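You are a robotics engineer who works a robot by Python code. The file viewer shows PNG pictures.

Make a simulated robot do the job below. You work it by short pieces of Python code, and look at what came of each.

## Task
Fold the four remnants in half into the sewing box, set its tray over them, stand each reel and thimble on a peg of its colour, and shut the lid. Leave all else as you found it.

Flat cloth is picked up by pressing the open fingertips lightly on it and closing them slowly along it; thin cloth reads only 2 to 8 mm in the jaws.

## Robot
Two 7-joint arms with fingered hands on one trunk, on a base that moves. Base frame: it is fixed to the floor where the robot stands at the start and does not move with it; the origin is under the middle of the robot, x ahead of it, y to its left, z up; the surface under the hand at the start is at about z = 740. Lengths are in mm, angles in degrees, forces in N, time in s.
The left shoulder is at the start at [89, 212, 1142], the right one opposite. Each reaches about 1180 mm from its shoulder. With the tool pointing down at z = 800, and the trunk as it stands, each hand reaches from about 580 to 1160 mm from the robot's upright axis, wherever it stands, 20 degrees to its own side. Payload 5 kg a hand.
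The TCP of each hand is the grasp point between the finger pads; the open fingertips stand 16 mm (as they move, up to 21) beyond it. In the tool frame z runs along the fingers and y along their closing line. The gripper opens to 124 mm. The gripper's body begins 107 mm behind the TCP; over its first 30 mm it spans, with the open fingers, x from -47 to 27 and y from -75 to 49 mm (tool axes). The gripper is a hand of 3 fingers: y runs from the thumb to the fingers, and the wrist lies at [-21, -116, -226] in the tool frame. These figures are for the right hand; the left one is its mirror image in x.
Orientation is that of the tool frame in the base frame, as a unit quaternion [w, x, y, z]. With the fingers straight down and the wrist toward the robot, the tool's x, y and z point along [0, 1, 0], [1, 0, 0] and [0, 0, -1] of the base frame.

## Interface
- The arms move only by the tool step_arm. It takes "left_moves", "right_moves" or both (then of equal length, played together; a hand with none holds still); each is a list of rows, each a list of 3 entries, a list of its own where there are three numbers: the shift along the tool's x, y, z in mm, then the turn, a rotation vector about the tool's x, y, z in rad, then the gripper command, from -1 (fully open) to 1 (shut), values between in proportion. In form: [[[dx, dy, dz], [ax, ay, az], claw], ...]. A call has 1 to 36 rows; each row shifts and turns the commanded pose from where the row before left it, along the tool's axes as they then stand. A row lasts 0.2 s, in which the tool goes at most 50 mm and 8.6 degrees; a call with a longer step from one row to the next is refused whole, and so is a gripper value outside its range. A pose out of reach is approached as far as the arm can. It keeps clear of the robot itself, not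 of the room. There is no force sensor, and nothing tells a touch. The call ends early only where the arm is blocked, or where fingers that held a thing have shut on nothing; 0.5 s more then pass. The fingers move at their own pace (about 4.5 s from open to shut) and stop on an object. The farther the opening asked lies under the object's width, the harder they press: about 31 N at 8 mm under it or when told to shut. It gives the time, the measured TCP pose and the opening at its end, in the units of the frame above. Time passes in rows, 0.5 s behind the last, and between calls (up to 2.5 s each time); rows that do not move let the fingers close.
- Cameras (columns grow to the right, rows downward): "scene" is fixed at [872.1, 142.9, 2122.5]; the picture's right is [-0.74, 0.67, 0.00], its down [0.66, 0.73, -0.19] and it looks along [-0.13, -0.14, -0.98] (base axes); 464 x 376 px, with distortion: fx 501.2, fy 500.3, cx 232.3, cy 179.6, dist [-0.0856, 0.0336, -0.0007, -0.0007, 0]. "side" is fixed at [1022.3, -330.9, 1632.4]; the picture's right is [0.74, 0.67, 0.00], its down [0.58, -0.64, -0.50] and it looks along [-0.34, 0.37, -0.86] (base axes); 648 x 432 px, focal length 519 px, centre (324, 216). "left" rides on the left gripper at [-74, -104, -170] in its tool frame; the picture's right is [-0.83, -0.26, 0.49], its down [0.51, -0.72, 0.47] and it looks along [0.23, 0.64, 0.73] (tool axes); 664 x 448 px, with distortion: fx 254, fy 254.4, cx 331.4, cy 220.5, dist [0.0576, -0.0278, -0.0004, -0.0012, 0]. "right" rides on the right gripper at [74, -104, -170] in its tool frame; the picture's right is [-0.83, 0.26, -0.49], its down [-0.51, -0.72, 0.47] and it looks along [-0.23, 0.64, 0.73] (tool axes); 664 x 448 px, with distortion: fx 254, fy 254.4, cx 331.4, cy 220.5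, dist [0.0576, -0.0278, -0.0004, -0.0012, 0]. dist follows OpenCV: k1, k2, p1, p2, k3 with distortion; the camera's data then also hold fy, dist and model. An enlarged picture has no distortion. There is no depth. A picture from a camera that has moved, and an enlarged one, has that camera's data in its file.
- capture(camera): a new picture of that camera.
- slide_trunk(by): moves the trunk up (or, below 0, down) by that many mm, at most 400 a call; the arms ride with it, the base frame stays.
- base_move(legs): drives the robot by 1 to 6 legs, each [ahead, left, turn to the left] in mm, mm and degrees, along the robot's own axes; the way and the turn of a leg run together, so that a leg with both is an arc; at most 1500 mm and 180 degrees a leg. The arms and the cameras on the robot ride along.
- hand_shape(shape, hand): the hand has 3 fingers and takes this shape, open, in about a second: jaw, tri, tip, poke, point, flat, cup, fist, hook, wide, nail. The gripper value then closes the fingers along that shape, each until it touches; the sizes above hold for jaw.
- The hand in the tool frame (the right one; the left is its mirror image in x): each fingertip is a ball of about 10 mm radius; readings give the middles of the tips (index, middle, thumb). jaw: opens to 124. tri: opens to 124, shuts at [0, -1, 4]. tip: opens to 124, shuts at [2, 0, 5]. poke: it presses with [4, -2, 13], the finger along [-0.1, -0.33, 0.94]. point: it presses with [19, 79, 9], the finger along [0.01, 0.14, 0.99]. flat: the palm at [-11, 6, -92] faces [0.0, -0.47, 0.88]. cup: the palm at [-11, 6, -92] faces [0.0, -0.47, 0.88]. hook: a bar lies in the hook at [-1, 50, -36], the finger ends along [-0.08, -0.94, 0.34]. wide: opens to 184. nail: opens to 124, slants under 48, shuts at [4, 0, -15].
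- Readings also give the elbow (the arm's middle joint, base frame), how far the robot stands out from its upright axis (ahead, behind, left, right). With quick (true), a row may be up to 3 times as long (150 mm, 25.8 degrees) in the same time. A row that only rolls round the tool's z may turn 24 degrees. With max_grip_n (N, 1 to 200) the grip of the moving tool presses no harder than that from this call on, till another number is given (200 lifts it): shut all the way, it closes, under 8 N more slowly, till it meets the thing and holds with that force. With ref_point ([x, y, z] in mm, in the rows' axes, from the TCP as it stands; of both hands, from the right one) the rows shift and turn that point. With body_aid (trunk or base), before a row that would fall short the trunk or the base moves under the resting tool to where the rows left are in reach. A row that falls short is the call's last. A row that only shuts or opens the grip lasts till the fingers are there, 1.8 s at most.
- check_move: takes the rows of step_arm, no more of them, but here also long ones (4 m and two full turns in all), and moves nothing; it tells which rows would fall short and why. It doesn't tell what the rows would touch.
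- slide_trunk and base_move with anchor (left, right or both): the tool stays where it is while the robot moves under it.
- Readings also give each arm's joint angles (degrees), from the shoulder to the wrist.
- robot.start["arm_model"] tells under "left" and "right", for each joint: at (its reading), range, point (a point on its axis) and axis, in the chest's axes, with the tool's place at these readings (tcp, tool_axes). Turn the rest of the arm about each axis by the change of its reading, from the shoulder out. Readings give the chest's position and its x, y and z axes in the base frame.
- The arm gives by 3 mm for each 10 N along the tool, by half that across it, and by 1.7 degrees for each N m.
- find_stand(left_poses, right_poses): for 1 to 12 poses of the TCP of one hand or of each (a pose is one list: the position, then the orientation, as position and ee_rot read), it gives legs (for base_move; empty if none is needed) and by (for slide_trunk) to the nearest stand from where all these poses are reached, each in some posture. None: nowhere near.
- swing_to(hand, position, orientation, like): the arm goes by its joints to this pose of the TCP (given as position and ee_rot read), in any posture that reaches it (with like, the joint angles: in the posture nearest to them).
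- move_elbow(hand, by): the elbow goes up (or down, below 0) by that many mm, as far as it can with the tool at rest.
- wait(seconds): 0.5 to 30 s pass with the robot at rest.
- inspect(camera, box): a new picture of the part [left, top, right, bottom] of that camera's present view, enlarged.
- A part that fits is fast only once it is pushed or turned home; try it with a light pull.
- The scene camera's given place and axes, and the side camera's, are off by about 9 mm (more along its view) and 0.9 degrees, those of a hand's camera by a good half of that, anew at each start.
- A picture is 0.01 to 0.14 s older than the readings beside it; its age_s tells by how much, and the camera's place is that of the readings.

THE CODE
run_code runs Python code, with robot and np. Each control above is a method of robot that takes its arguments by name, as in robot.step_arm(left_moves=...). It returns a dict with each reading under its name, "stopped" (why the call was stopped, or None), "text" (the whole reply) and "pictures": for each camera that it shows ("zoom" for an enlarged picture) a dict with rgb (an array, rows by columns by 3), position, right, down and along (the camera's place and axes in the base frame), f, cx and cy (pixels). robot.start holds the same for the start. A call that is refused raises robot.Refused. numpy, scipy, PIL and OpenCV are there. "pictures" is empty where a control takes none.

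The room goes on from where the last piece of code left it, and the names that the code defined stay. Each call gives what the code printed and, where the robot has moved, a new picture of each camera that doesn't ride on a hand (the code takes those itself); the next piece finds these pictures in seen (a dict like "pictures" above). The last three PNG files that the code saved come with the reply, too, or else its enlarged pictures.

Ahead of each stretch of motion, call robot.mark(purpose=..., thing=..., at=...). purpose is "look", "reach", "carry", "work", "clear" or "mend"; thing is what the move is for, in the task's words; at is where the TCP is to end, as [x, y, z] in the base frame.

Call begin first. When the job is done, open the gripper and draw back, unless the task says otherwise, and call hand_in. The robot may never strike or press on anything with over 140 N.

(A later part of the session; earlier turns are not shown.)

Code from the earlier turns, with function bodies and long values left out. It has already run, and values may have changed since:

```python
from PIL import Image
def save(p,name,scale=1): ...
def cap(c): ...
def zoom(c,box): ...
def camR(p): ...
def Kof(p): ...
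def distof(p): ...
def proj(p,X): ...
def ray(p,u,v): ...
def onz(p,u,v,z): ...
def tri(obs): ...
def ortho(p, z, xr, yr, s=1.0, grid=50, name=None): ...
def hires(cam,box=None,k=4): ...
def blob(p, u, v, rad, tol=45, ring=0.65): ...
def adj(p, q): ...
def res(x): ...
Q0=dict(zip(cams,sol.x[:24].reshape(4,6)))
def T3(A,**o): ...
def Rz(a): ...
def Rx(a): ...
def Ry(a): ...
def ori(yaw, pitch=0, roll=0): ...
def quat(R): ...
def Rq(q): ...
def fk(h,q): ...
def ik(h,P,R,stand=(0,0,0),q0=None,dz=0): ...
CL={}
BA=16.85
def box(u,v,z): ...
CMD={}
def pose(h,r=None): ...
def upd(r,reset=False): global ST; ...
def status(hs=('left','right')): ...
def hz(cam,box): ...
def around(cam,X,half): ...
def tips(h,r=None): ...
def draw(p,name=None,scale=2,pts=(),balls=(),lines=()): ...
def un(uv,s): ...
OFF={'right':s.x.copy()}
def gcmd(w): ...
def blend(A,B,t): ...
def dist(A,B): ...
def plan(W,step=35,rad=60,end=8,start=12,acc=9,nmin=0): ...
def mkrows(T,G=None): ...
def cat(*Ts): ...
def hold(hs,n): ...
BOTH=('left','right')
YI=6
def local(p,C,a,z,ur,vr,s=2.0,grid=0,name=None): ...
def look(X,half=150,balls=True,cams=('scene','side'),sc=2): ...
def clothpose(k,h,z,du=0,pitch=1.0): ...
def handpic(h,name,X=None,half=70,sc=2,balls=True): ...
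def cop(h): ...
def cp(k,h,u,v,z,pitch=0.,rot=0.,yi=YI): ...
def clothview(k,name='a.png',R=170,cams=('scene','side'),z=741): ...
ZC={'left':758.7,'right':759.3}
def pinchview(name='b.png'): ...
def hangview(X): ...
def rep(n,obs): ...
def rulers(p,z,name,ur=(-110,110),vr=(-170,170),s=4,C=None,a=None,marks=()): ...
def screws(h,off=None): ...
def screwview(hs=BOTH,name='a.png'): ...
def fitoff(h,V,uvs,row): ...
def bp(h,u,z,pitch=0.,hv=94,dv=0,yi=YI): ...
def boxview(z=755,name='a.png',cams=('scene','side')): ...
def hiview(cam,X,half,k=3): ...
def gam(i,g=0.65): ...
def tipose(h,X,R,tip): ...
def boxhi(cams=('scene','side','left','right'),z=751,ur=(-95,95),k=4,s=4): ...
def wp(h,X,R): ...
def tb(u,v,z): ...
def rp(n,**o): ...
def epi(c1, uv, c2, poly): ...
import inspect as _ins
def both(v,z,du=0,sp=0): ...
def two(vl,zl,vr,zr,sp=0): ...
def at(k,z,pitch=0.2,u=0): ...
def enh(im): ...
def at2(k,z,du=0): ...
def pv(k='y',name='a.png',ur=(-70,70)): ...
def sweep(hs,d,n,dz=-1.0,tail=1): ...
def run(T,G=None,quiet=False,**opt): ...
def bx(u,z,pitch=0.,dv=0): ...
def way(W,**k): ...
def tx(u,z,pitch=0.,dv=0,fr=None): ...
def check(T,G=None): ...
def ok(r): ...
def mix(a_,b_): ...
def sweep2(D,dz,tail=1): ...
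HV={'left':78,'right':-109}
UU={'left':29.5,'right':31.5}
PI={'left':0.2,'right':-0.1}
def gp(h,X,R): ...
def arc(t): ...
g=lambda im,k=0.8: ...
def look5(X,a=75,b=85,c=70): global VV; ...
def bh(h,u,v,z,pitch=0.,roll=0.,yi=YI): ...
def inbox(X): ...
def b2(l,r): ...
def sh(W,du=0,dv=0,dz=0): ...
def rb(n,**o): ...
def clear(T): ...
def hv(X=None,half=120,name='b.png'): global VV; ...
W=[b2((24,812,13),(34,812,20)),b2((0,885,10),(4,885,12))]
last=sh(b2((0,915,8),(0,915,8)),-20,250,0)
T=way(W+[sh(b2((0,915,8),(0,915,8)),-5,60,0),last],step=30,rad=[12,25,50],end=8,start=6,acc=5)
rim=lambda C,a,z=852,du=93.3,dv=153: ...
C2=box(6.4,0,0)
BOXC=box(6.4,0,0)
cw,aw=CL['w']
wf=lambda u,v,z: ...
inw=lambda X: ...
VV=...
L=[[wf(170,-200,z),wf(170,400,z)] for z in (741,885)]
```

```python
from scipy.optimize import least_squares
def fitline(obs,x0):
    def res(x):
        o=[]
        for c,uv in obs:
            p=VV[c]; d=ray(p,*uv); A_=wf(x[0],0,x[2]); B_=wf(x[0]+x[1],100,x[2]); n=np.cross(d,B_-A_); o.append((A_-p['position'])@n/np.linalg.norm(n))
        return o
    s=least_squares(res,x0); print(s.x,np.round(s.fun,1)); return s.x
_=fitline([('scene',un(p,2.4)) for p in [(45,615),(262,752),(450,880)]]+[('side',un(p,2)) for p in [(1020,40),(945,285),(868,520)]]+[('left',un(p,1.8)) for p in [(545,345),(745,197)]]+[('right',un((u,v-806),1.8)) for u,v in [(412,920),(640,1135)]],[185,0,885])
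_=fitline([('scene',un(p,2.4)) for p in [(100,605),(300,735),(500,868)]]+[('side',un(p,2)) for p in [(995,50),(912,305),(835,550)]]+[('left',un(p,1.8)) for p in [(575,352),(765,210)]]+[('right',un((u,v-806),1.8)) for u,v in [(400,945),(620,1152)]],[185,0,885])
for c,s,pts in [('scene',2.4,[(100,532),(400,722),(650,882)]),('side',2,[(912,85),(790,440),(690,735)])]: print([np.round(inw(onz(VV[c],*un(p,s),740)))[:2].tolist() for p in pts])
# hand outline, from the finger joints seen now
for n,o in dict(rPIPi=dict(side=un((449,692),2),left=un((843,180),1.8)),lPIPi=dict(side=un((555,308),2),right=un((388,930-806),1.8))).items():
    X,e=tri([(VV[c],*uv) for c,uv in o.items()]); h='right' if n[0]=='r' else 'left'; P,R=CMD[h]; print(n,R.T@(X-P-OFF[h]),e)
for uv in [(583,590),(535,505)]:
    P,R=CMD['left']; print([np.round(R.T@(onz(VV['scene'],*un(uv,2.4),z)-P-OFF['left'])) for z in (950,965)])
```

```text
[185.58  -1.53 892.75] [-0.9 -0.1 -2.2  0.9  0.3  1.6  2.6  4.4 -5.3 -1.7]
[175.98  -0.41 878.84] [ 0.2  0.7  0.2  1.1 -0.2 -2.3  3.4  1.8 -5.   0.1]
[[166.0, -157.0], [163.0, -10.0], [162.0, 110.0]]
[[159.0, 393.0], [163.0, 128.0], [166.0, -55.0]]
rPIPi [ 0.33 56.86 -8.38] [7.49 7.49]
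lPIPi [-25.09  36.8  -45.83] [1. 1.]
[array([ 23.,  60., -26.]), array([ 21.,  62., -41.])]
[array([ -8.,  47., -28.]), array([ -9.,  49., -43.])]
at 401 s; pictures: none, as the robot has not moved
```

```python
print(HV,UU,PI,ZC,YI)
HV={'left':99,'right':-97}; UU={'left':99,'right':99}
A_=at2('w',22,-14)
mid=at2('w',135,-45)
T=way([mid,at2('w',70,-22),A_],step=32,rad=[60,25],end=6,start=8,acc=5)
print([np.round(inbox(p[0]+OFF['right'])).tolist() for p in T['right']])
robot.mark(purpose='reach',thing='white remnant',at=list(at2('w',0)['right'][0]))
if ok(check(T)):
    r=run(T,{h:gcmd(41) for h in BOTH})
    VV={'scene':around('scene',wf(120,0,780),170),'side':around('side',wf(120,0,780),170),'left':adj(cap('left'),Q0['left']),'right':adj(cap('right'),Q0['right'])}
    Image.fromarray(np.vstack([draw(VV[h],None,1.8) for h in BOTH])).save('a.png'); _=draw(VV['scene'],'b.png',2.4); _=draw(VV['side'],'c.png',2)
```

```text
{'left': 78, 'right': -109} {'left': 29.5, 'right': 31.5} {'left': 0.2, 'right': -0.1} {'left': 758.7, 'right': 759.3} 6
[[-25.0, 147.0, 914.0], [-22.0, 156.0, 912.0], [-17.0, 170.0, 909.0], [-10.0, 187.0, 906.0], [-1.0, 208.0, 901.0], [9.0, 231.0, 892.0], [20.0, 248.0, 876.0], [29.0, 251.0, 854.0], [36.0, 251.0, 834.0], [40.0, 251.0, 817.0], [43.0, 251.0, 803.0], [44.0, 251.0, 792.0], [46.0, 251.0, 784.0], [46.0, 251.0, 780.0]]
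14 rows: every row is in reach

t 404.6 stopped None base [-53.1, -36.5, 11.4] chest [16.4, -19.0, 1154.5]
  left [829.9 406.5 779.5] meas-cmd [ 0.27  0.01 -1.2 ] rot [-0.01 -0.13 -0.1 ] gap 39.0 tips [[-9.2, 30.7, 4.2], [17.2, 31.0, 5.6], [-0.2, -30.9, 4.0]] q [126.0, 40.0, -112.0, 77.0, 67.0, -42.0, 52.0]
  right [883.3 225.9 781.1] meas-cmd [ 0.24  0.52 -0.2 ] rot [0.04 0.32 0.17] gap 38.2 tips [[8.2, 29.4, 4.7], [-15.0, 30.2, 4.6], [0.0, -31.3, 4.0]] q [98.0, 10.0, -61.0, 64.0, 36.0, -68.0, 37.0]
at 405 s; pictures: scene, side, a.png, b.png, c.png
```

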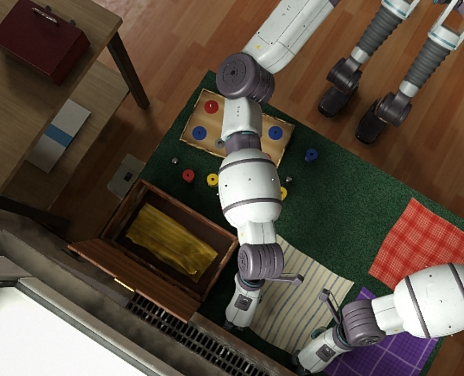

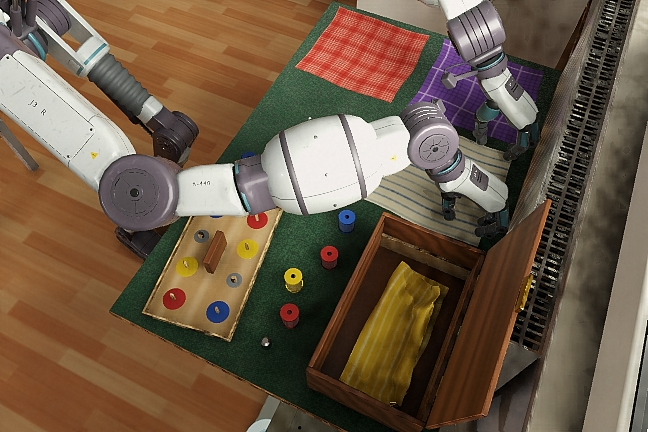

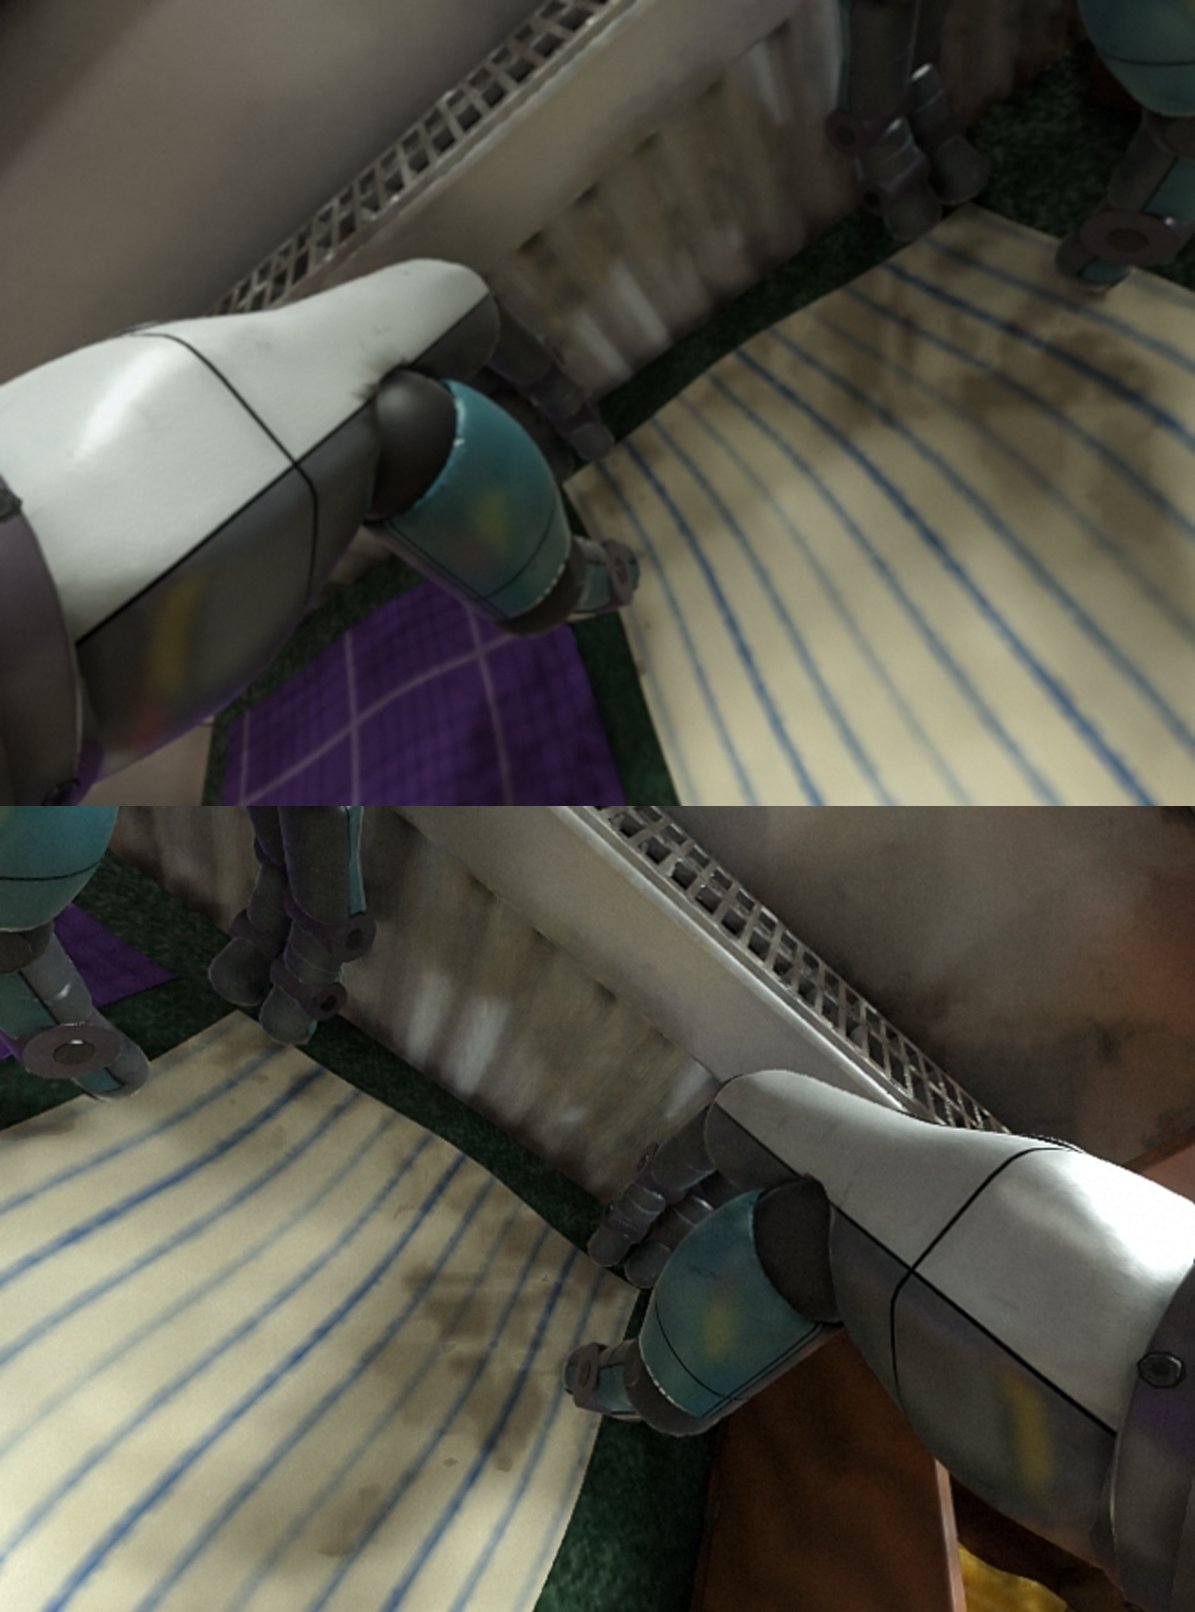

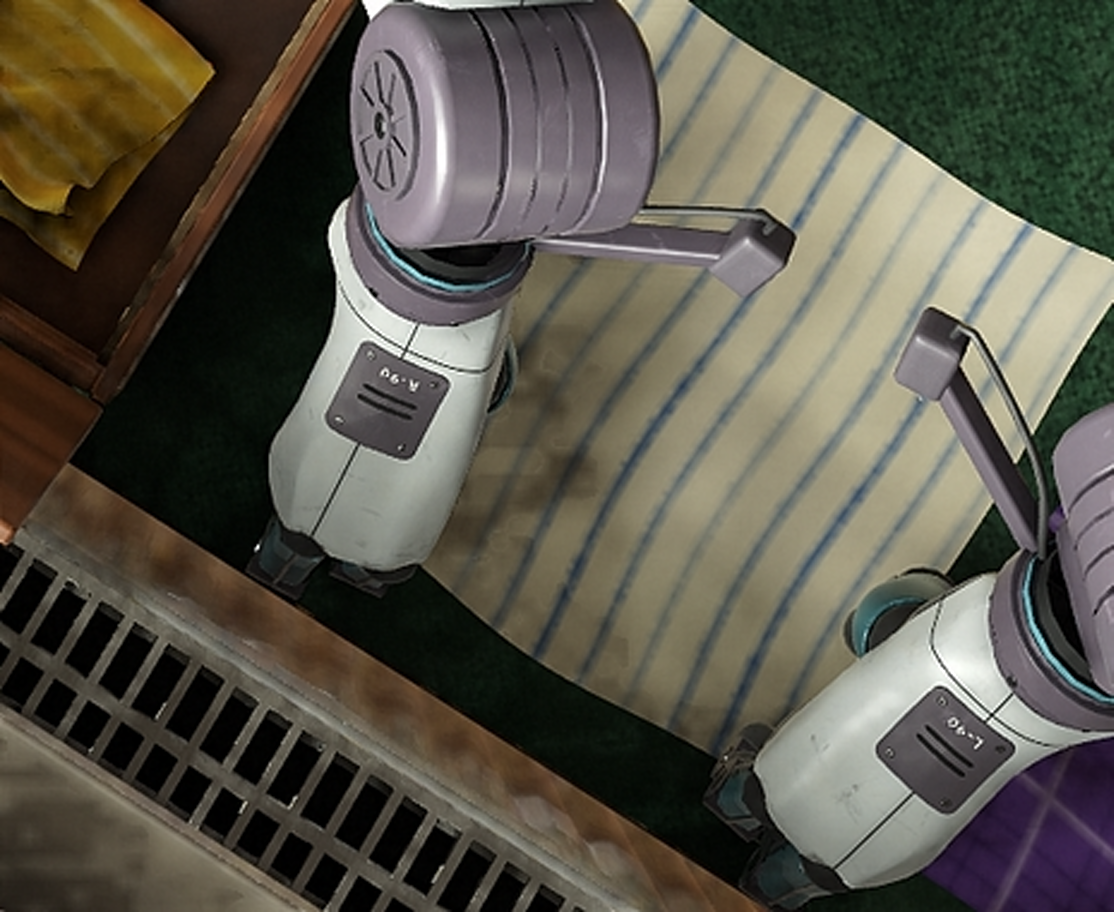

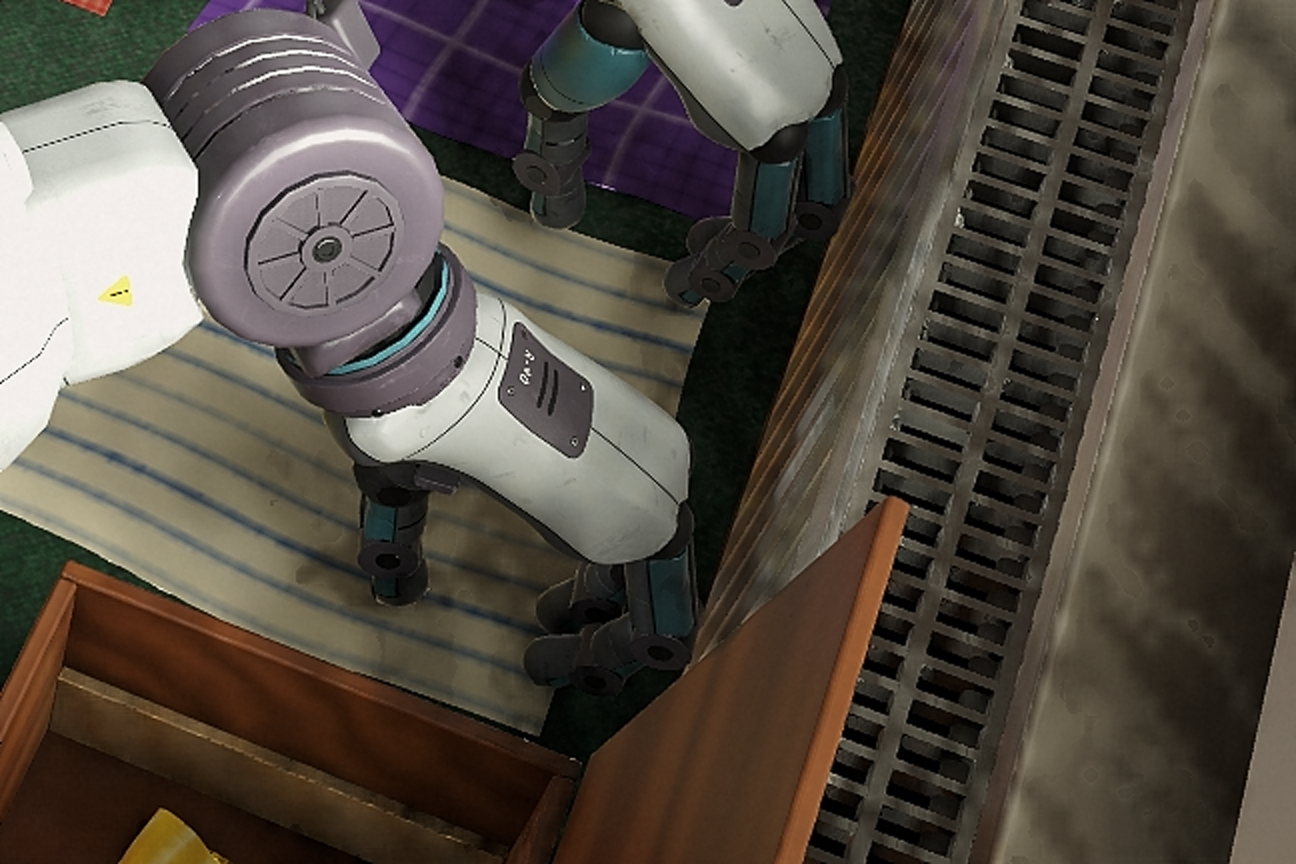

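```python
_=fitline([('scene',un(p,2.4)) for p in [(100,585),(300,715),(500,848)]]+[('side',un(p,2)) for p in [(972,60),(920,270),(868,470)]]+[('left',un(p,1.8)) for p in [(410,195),(520,95),(625,10)]]+[('right',un((u,v-806),1.8)) for u,v in [(580,830),(720,960),(880,1100)]],[185,0,885])
print('r knuckle',inw(onz(VV['scene'],*un((275,587),2.4),822)),inw(onz(VV['side'],*un((697,625),2),822)))
print('l knuckle',inw(onz(VV['scene'],*un((755,900),2.4),822)),inw(onz(VV['side'],*un((853,185),2),822)))
_=pv('w',ur=(55,150))
```

```text
[180.13  -3.85 885.88] [ 1.9 -0.4 -3.6  2.8  0.3 -1.1 -2.1 -1.8  1.2 -0.3  1.1  1.8]
r knuckle [ 157.11 -105.12  822.  ] [ 155.52 -104.74  822.  ]
l knuckle [155.81 103.55 822.  ] [153.98 119.55 822.  ]
left [[114.8, 86.5, 32.2], [117.9, 112.7, 30.8], [54.5, 102.0, 32.1]]
right [[113.7, -85.2, 33.8], [117.0, -108.2, 33.8], [54.2, -99.9, 34.9]]
at 405 s; pictures: a.png
```

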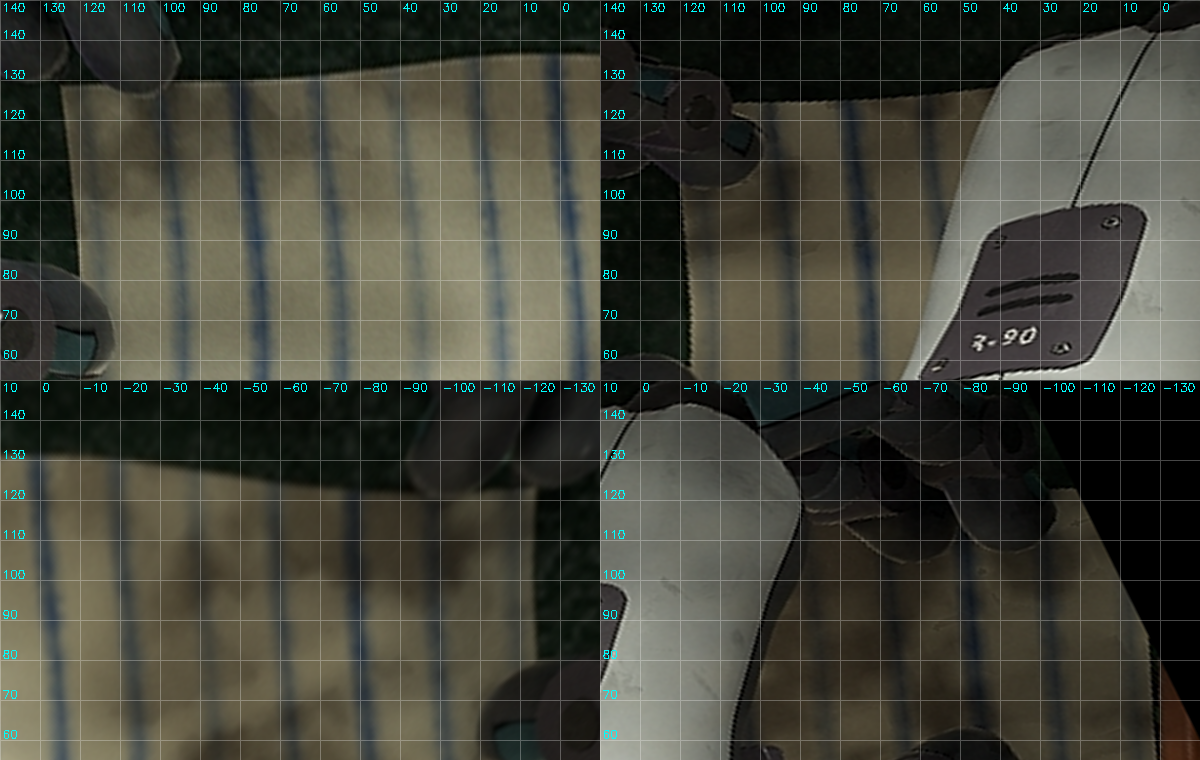

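```python
UU={'left':99.5,'right':100}
T=way([at2('w',7),at2('w',-2.2)],step=8,rad=[6],end=2,start=4,acc=2.5)
r=run(T,{h:gcmd(41) for h in BOTH})
robot.mark(purpose='work',thing='white remnant',at=list(at2('w',-2.2,-19)['right'][0]))
r=run(sweep2({'left':19,'right':19},{'left':0,'right':0},tail=2),1)
_=pv('w',ur=(35,130))
hv(wf(85,0,755),130)
```

```text
t 406.4 stopped None base [-53.1, -36.5, 11.4] chest [15.3, -19.5, 1154.8]
  left [843.2 410.2 758.4] meas-cmd [-0.37 -0.29  1.9 ] rot [-0.01 -0.13 -0.1 ] gap 39.3 tips [[-9.2, 30.7, 4.2], [17.2, 31.0, 5.6], [-0.2, -30.9, 4.0]] q [124.0, 38.0, -112.0, 73.0, 68.0, -40.0, 50.0]
  right [897.6 230.3 760.8] meas-cmd [0.12 0.78 3.7 ] rot [ 0.36 -0.03  0.17] gap 39.8 tips [[8.2, 29.4, 4.7], [-15.0, 30.2, 4.6], [0.0, -31.3, 4.0]] q [98.0, 8.0, -61.0, 58.0, 36.0, -65.0, 35.0]
t 408.6 stopped None base [-53.1, -36.5, 11.4] chest [15.1, -19.2, 1153.6]
  left [824.  406.6 758.6] meas-cmd [-0.86 -0.59  2.1 ] rot [-0.02  0.04 -0.1 ] gap 0.0 tips [[-8.3, 12.0, 3.7], [16.1, 4.0, 5.6], [-0.8, -6.6, 4.4]] q [125.0, 40.0, -113.0, 77.0, 65.0, -41.0, 53.0]
  right [880.6 223.3 761.5] meas-cmd [0.74 0.9  4.4 ] rot [ 0.36 -0.03  0.17] gap 0.0 tips [[8.2, 8.3, 5.9], [-16.0, 4.5, 6.5], [0.1, -8.6, 5.1]] q [97.0, 10.0, -61.0, 64.0, 35.0, -67.0, 37.0]
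left [[90.7, 91.1, 11.7], [85.3, 116.2, 9.8], [73.0, 100.6, 10.9]]
right [[89.4, -89.2, 13.2], [88.3, -113.7, 12.5], [73.5, -99.1, 14.0]]
at 409 s; pictures: scene, side, a.png, b.png
```

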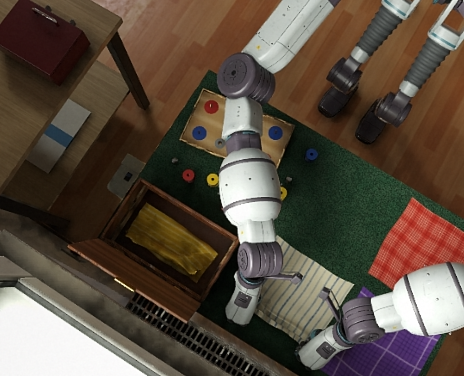

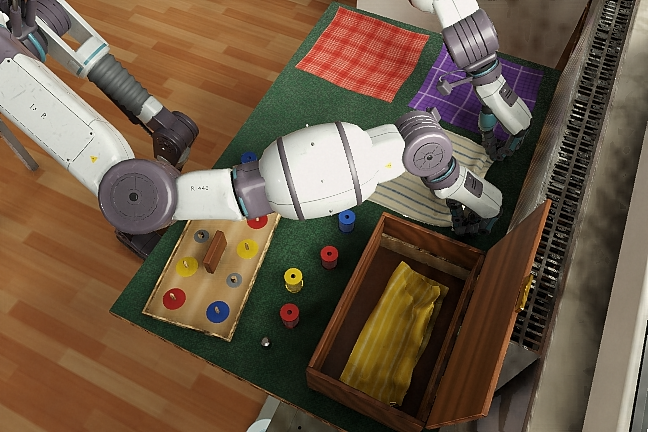

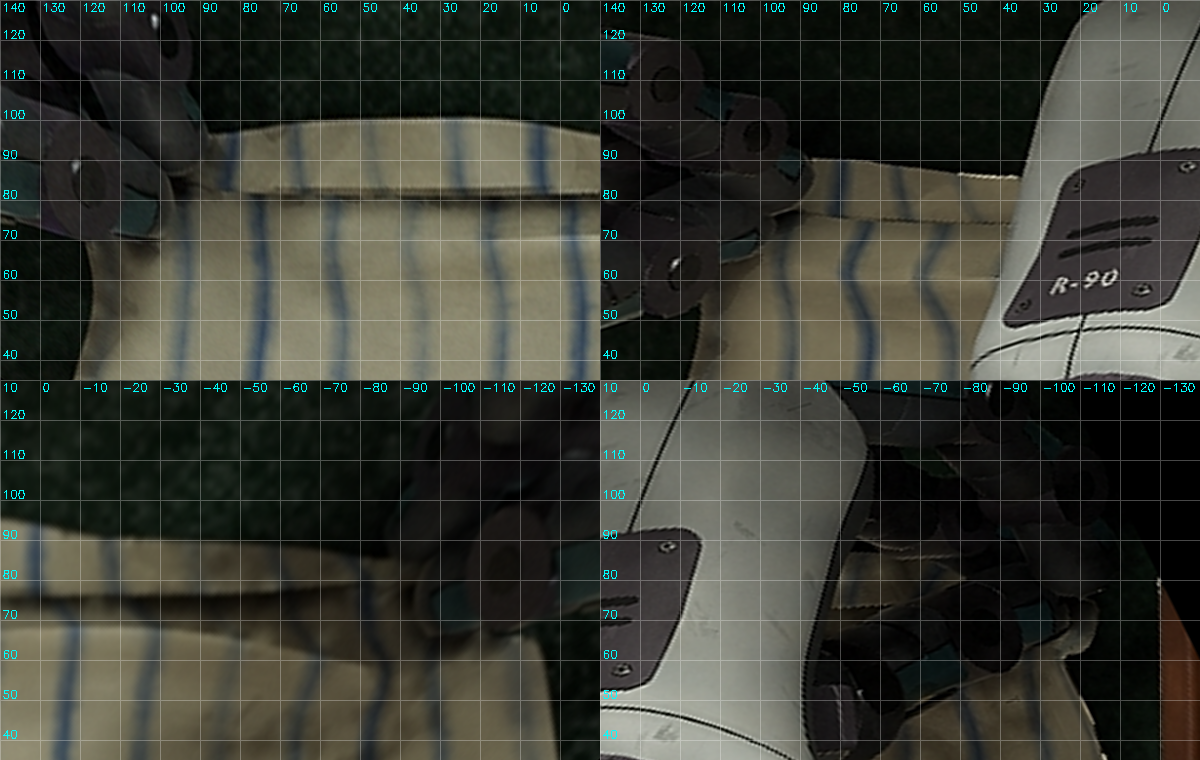

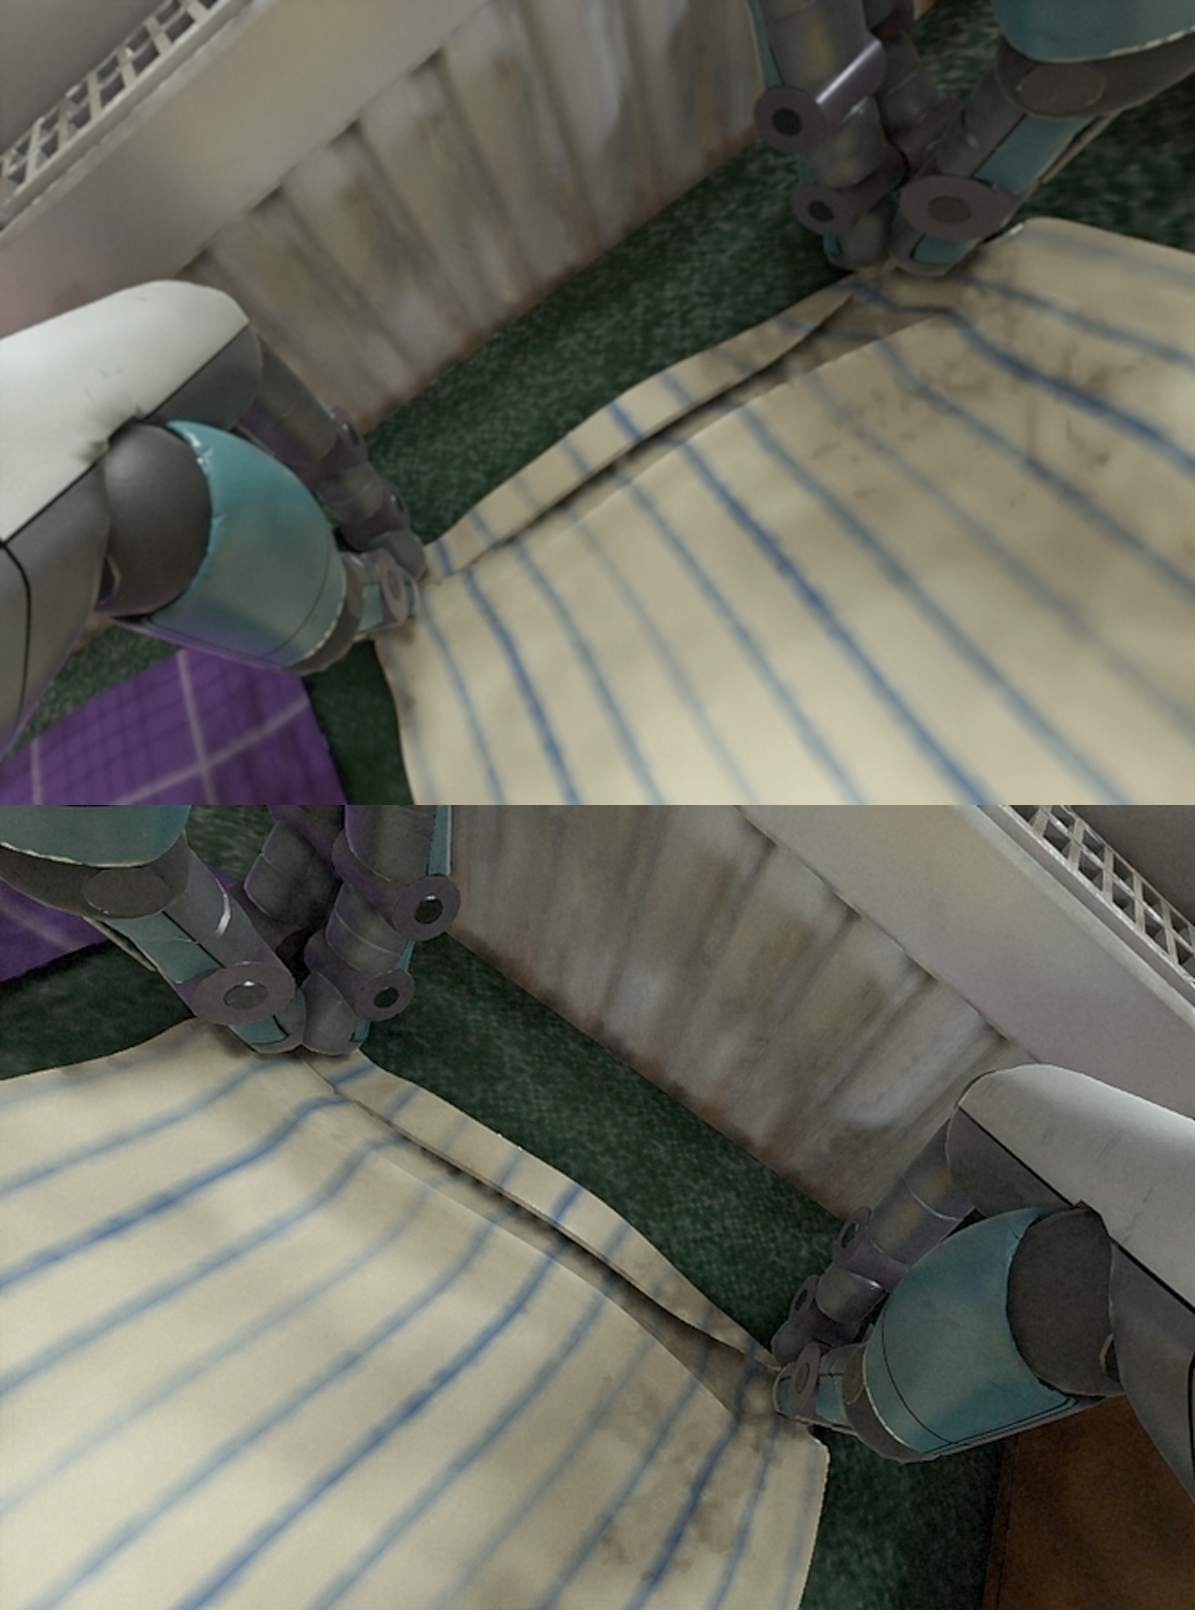

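```python
robot.mark(purpose='carry',thing='white remnant',at=list(at2('w',45,-30)['right'][0]))
T=way([at2('w',12,-20),at2('w',45,-30)],step=9,rad=[8],end=6,start=3,acc=1.5)
r=run(T,1)
hv(wf(70,0,790),130)
```

```text
t 411.8 stopped None base [-53.1, -36.5, 11.4] chest [16.5, -19.0, 1153.6]
  left [815.1 402.1 803.5] meas-cmd [ 0.37 -0.12 -0.2 ] rot [-0.01 -0.13 -0.02] gap 1.3 tips [[-9.2, 14.0, 4.1], [17.2, 5.3, 4.9], [-0.7, -5.4, 1.1]] q [129.0, 42.0, -113.0, 81.0, 66.0, -44.0, 53.0]
  right [869.2 221.8 804.3] meas-cmd [0.56 0.55 0.  ] rot [0.13 0.26 0.17] gap 0.0 tips [[8.5, 8.5, 6.3], [-14.4, -0.6, 3.3], [2.7, -7.0, 4.2]] q [99.0, 12.0, -61.0, 68.0, 36.0, -72.0, 38.0]
at 412 s; pictures: scene, side, b.png
```

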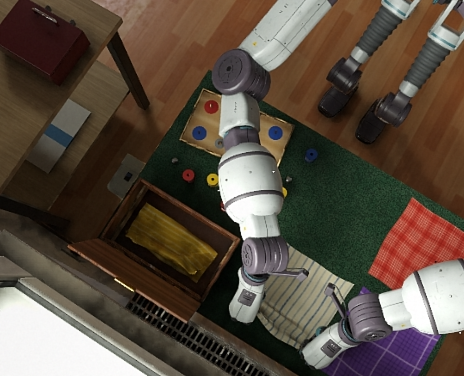

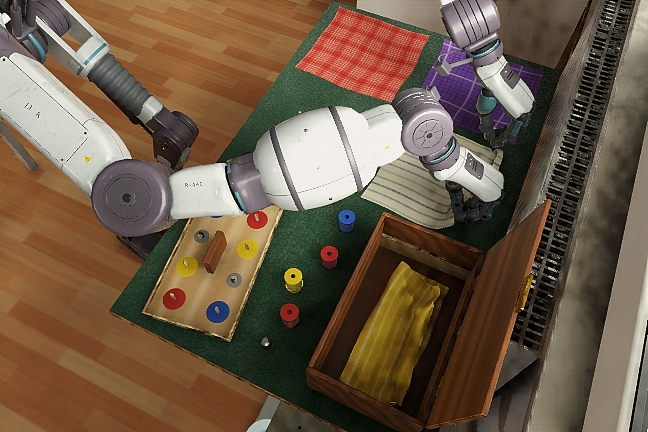

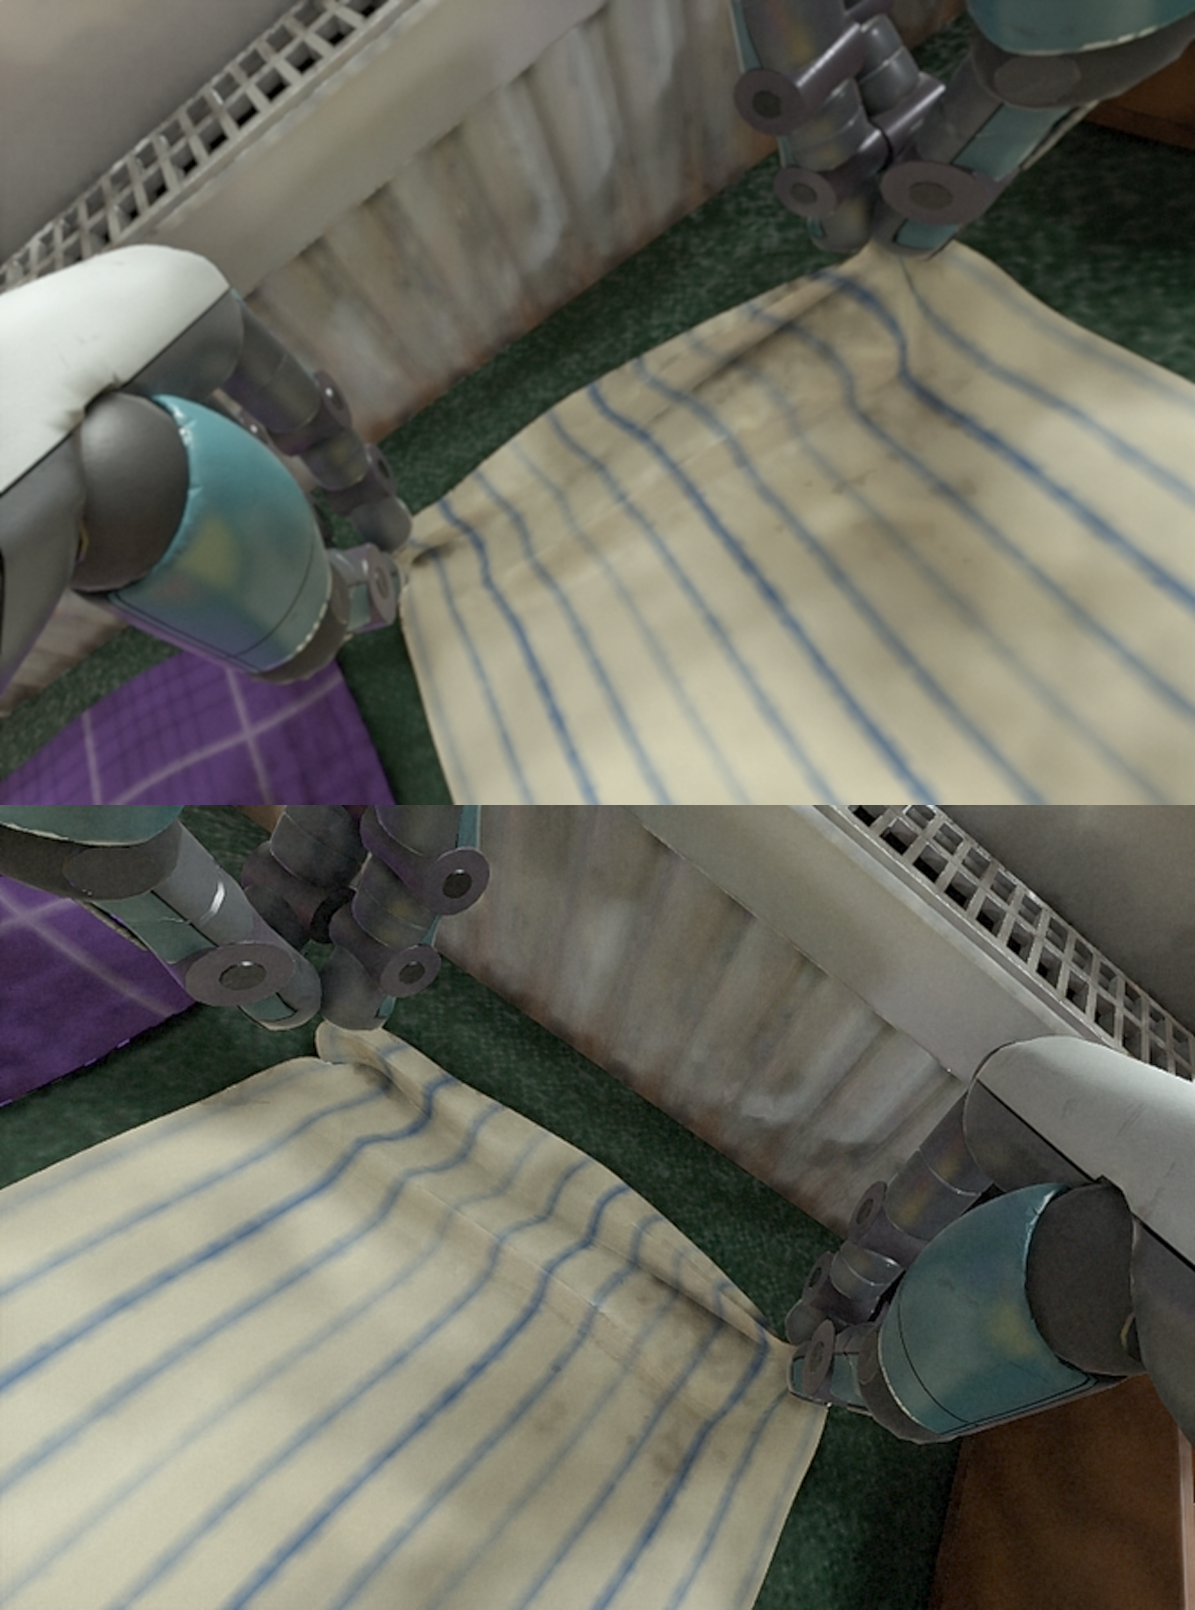

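```python
Xl=CMD['left'][0]+OFF['left']+[0,0,-20]
VV={'left':around('left',Xl,50),'right':around('right',Xl,55),'side':around('side',Xl,70),'scene':around('scene',Xl,90)}
Image.fromarray(np.vstack([gam(draw(VV[h],None,1.8)) for h in BOTH])).save('a.png'); Image.fromarray(gam(draw(VV['side'],None,2))).save('c.png')
print(robot.wait(seconds=0.5)['text'] if False else '')
```

```text
at 415 s; pictures: a.png, c.png
```

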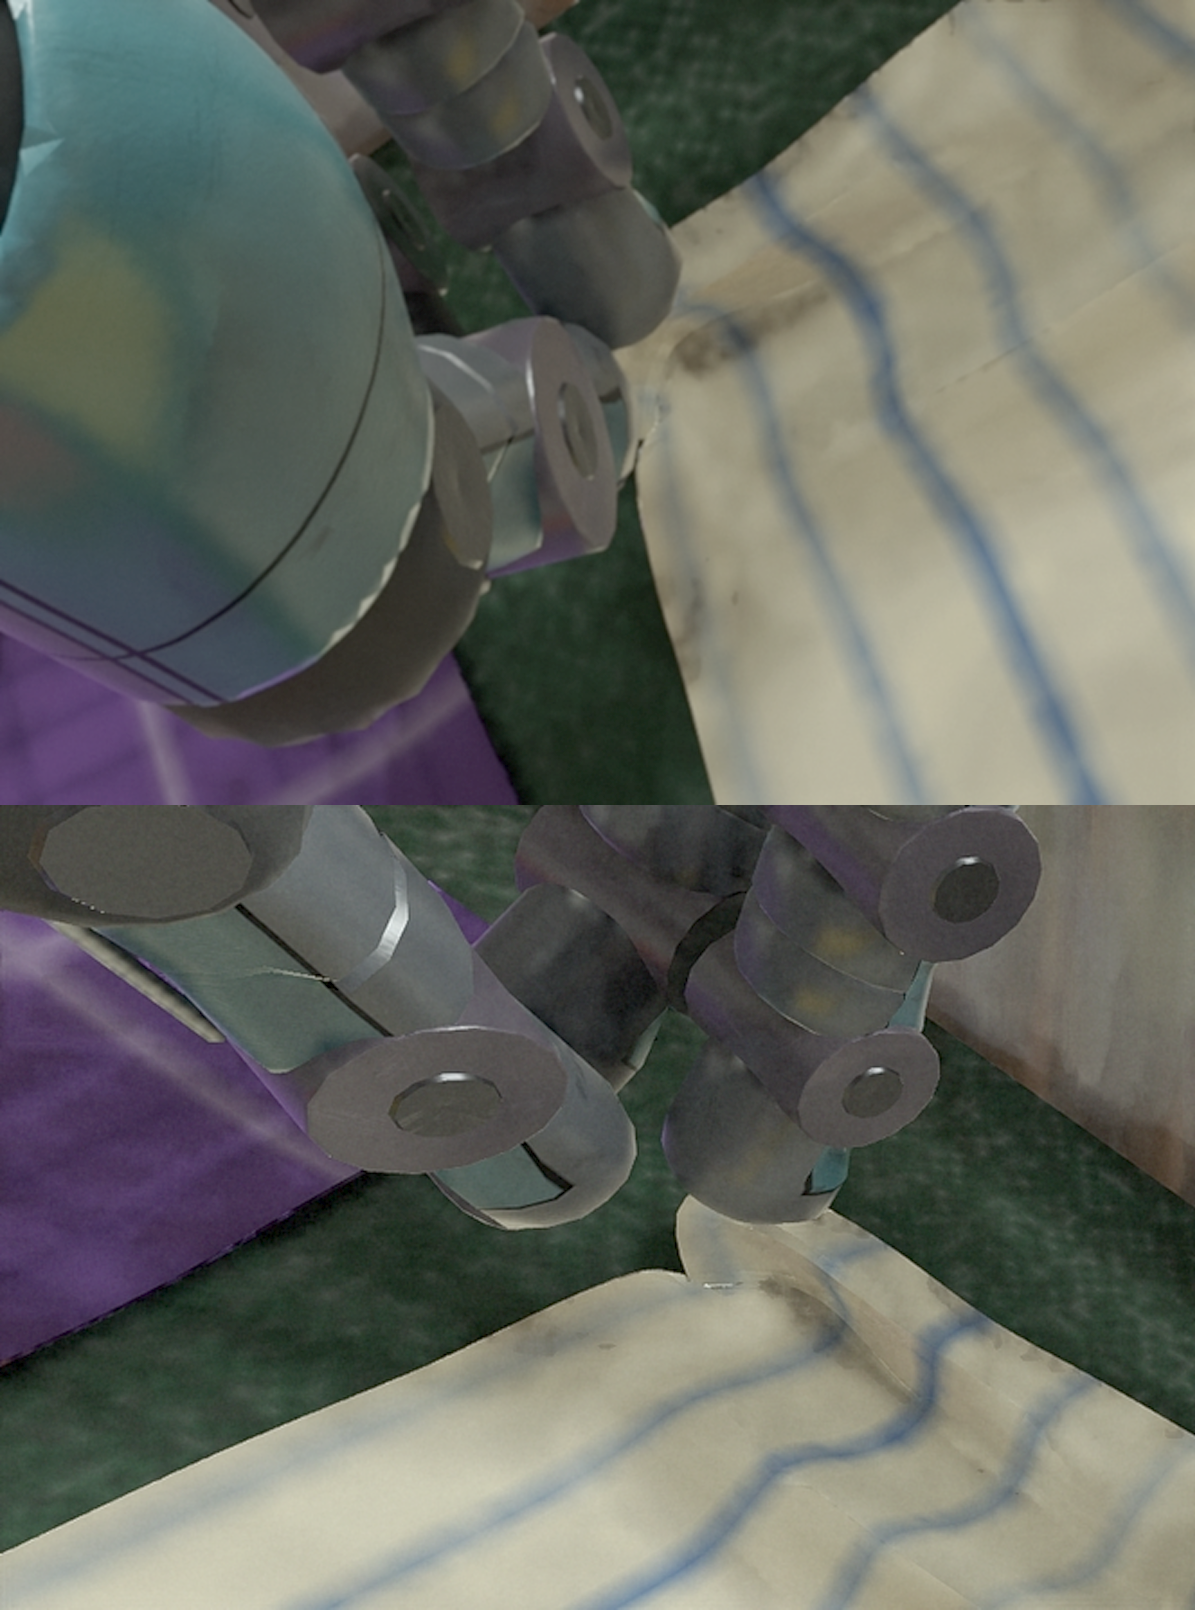

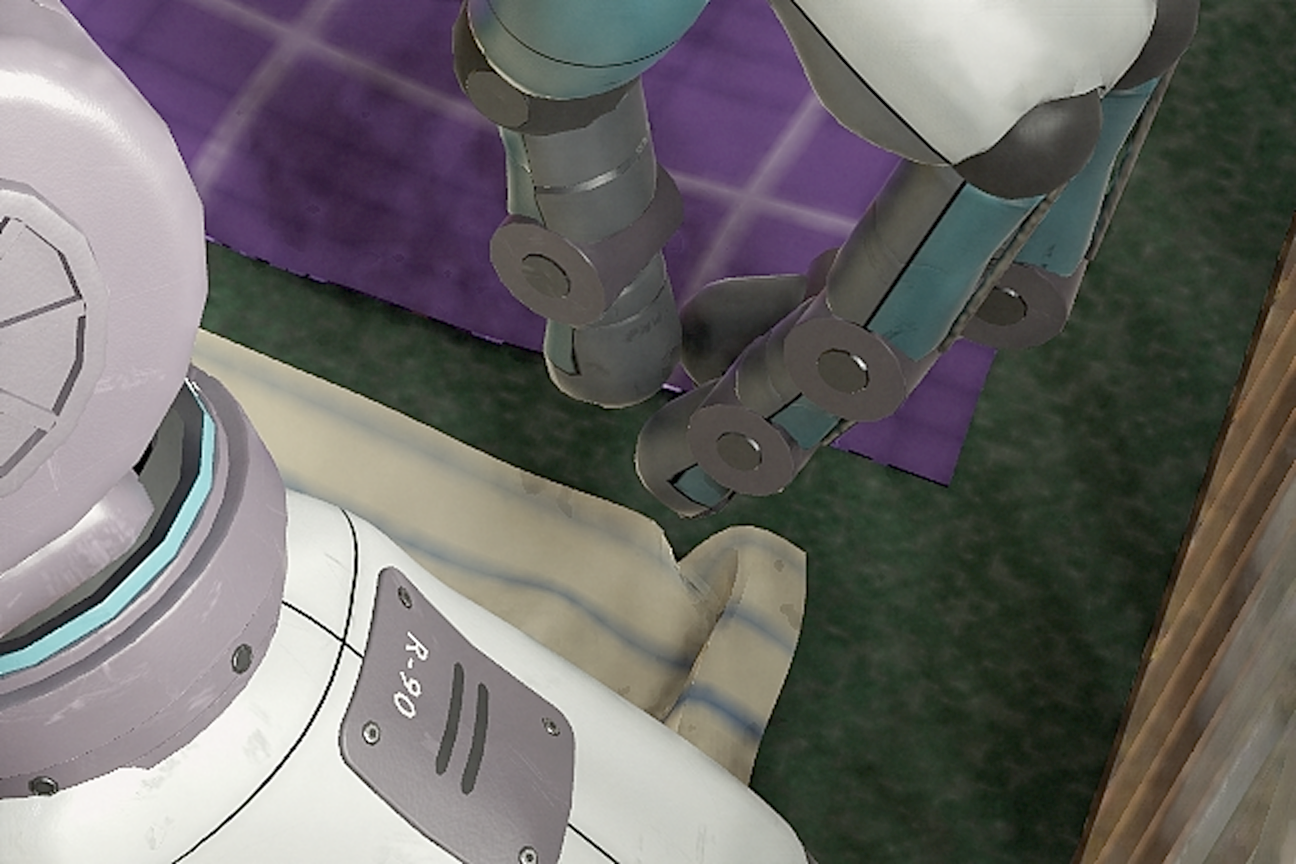

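```python
def rw(n,**o):
    X,e=tri([(VV[c],*uv) for c,uv in o.items()]); print(n,inw(X),e); return X
_=rw('crest end',side=un((742,527),2),right=un((688,1197-806),1.8))
_=rw('valley end',side=un((680,567),2),right=un((692,1282-806),1.8))
_=rw('bump',side=un((650,516),2),right=un((668,1268-806),1.8))
_=rw('stripe1 edge',side=un((790,645),2),right=un((880,1243-806),1.8))
_=rw('stripe2 edge',side=un((765,738),2),right=un((985,1318-806),1.8),left=un((755,175),1.8))
_=rw('stripe2 crest',side=un((700,692),2),right=un((932,1350-806),1.8),left=un((805,245),1.8))
print(inw(onz(VV['side'],*un((806,552),2),743)))
print([inw(t+OFF['left']) for t in tips('left')],[inw(t+OFF['right']) for t in tips('right')])
_=pv('w',ur=(25,130))
```

```text
crest end [ 89.2  108.66 760.72] [1.94 1.94]
valley end [ 82.26 102.58 751.95] [1.74 1.74]
bump [ 73.83  97.01 767.65] [1.37 1.37]
stripe1 edge [104.35  89.21 757.83] [1.56 1.56]
stripe2 edge [106.49  72.69 751.22] [1.05 2.59 1.77]
stripe2 crest [ 92.07  71.74 755.5 ] [0.92 3.12 3.98]
[100.95 121.44 743.  ]
[array([ 82.8 ,  88.16, 797.08]), array([ 76.92, 115.33, 796.22]), array([ 64.38,  98.66, 799.97])] [array([ 78.2 , -87.24, 796.39]), array([  71.63, -110.99,  799.35]), array([ 63.42, -94.68, 798.55])]
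left [[82.8, 88.2, 56.2], [76.9, 115.3, 55.4], [64.4, 98.7, 59.1]]
right [[78.2, -87.2, 55.6], [71.6, -111.0, 58.5], [63.4, -94.7, 57.7]]
at 417 s; pictures: a.png
```

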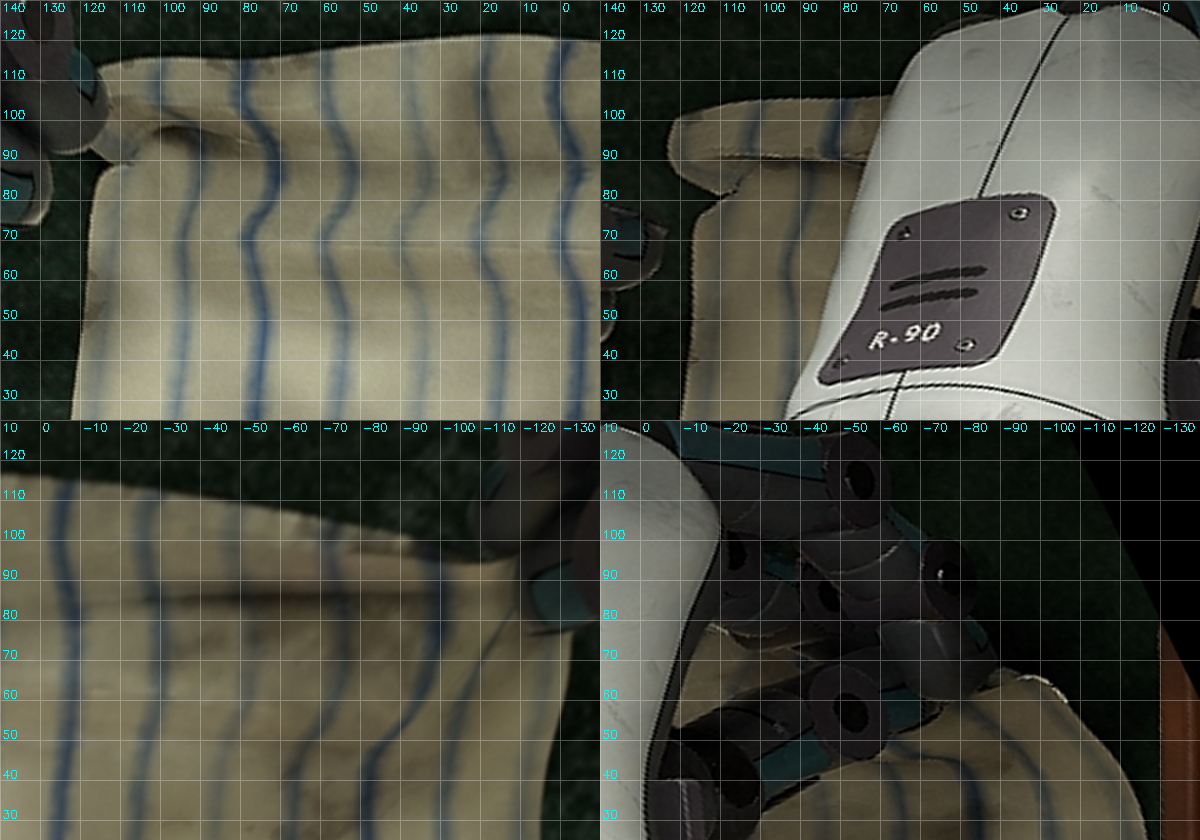

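```python
HV['left']=90; UU['left']=88
lw=lambda z,du=0:{'left':at2('w',z,du)['left']}
robot.mark(purpose='mend',thing='white remnant',at=list(lw(-2.8)['left'][0]))
T=way([lw(36,-1),lw(8),lw(-2.8)],step=8,rad=[12,5],end=2,start=4,acc=2.5)
r=run(T,{'left':gcmd(34)})
_=pv('w',ur=(25,130))
Xl=CMD['left'][0]+OFF['left']+[0,0,-5]
VV={'left':around('left',Xl,55),'right':around('right',Xl,60)}
Image.fromarray(np.vstack([gam(draw(VV[h],None,1.8)) for h in BOTH])).save('b.png')
```

```text
t 419.7 stopped None base [-53.1, -36.5, 11.4] chest [16.0, -19.2, 1153.2]
  left [835.3 398.1 758.1] meas-cmd [ 0.3  -0.56  2.2 ] rot [-0.08 -0.21 -0.02] gap 34.6 tips [[-9.1, 26.0, 4.8], [16.1, 26.1, 4.7], [0.5, -27.8, 3.3]] q [125.0, 38.0, -113.0, 76.0, 66.0, -41.0, 53.0]
left [[113.1, 77.6, 10.3], [115.8, 102.6, 10.3], [60.6, 92.8, 11.4]]
right [[77.8, -87.0, 56.1], [71.3, -110.8, 59.0], [63.1, -94.5, 58.2]]
at 420 s; pictures: scene, side, a.png, b.png
```

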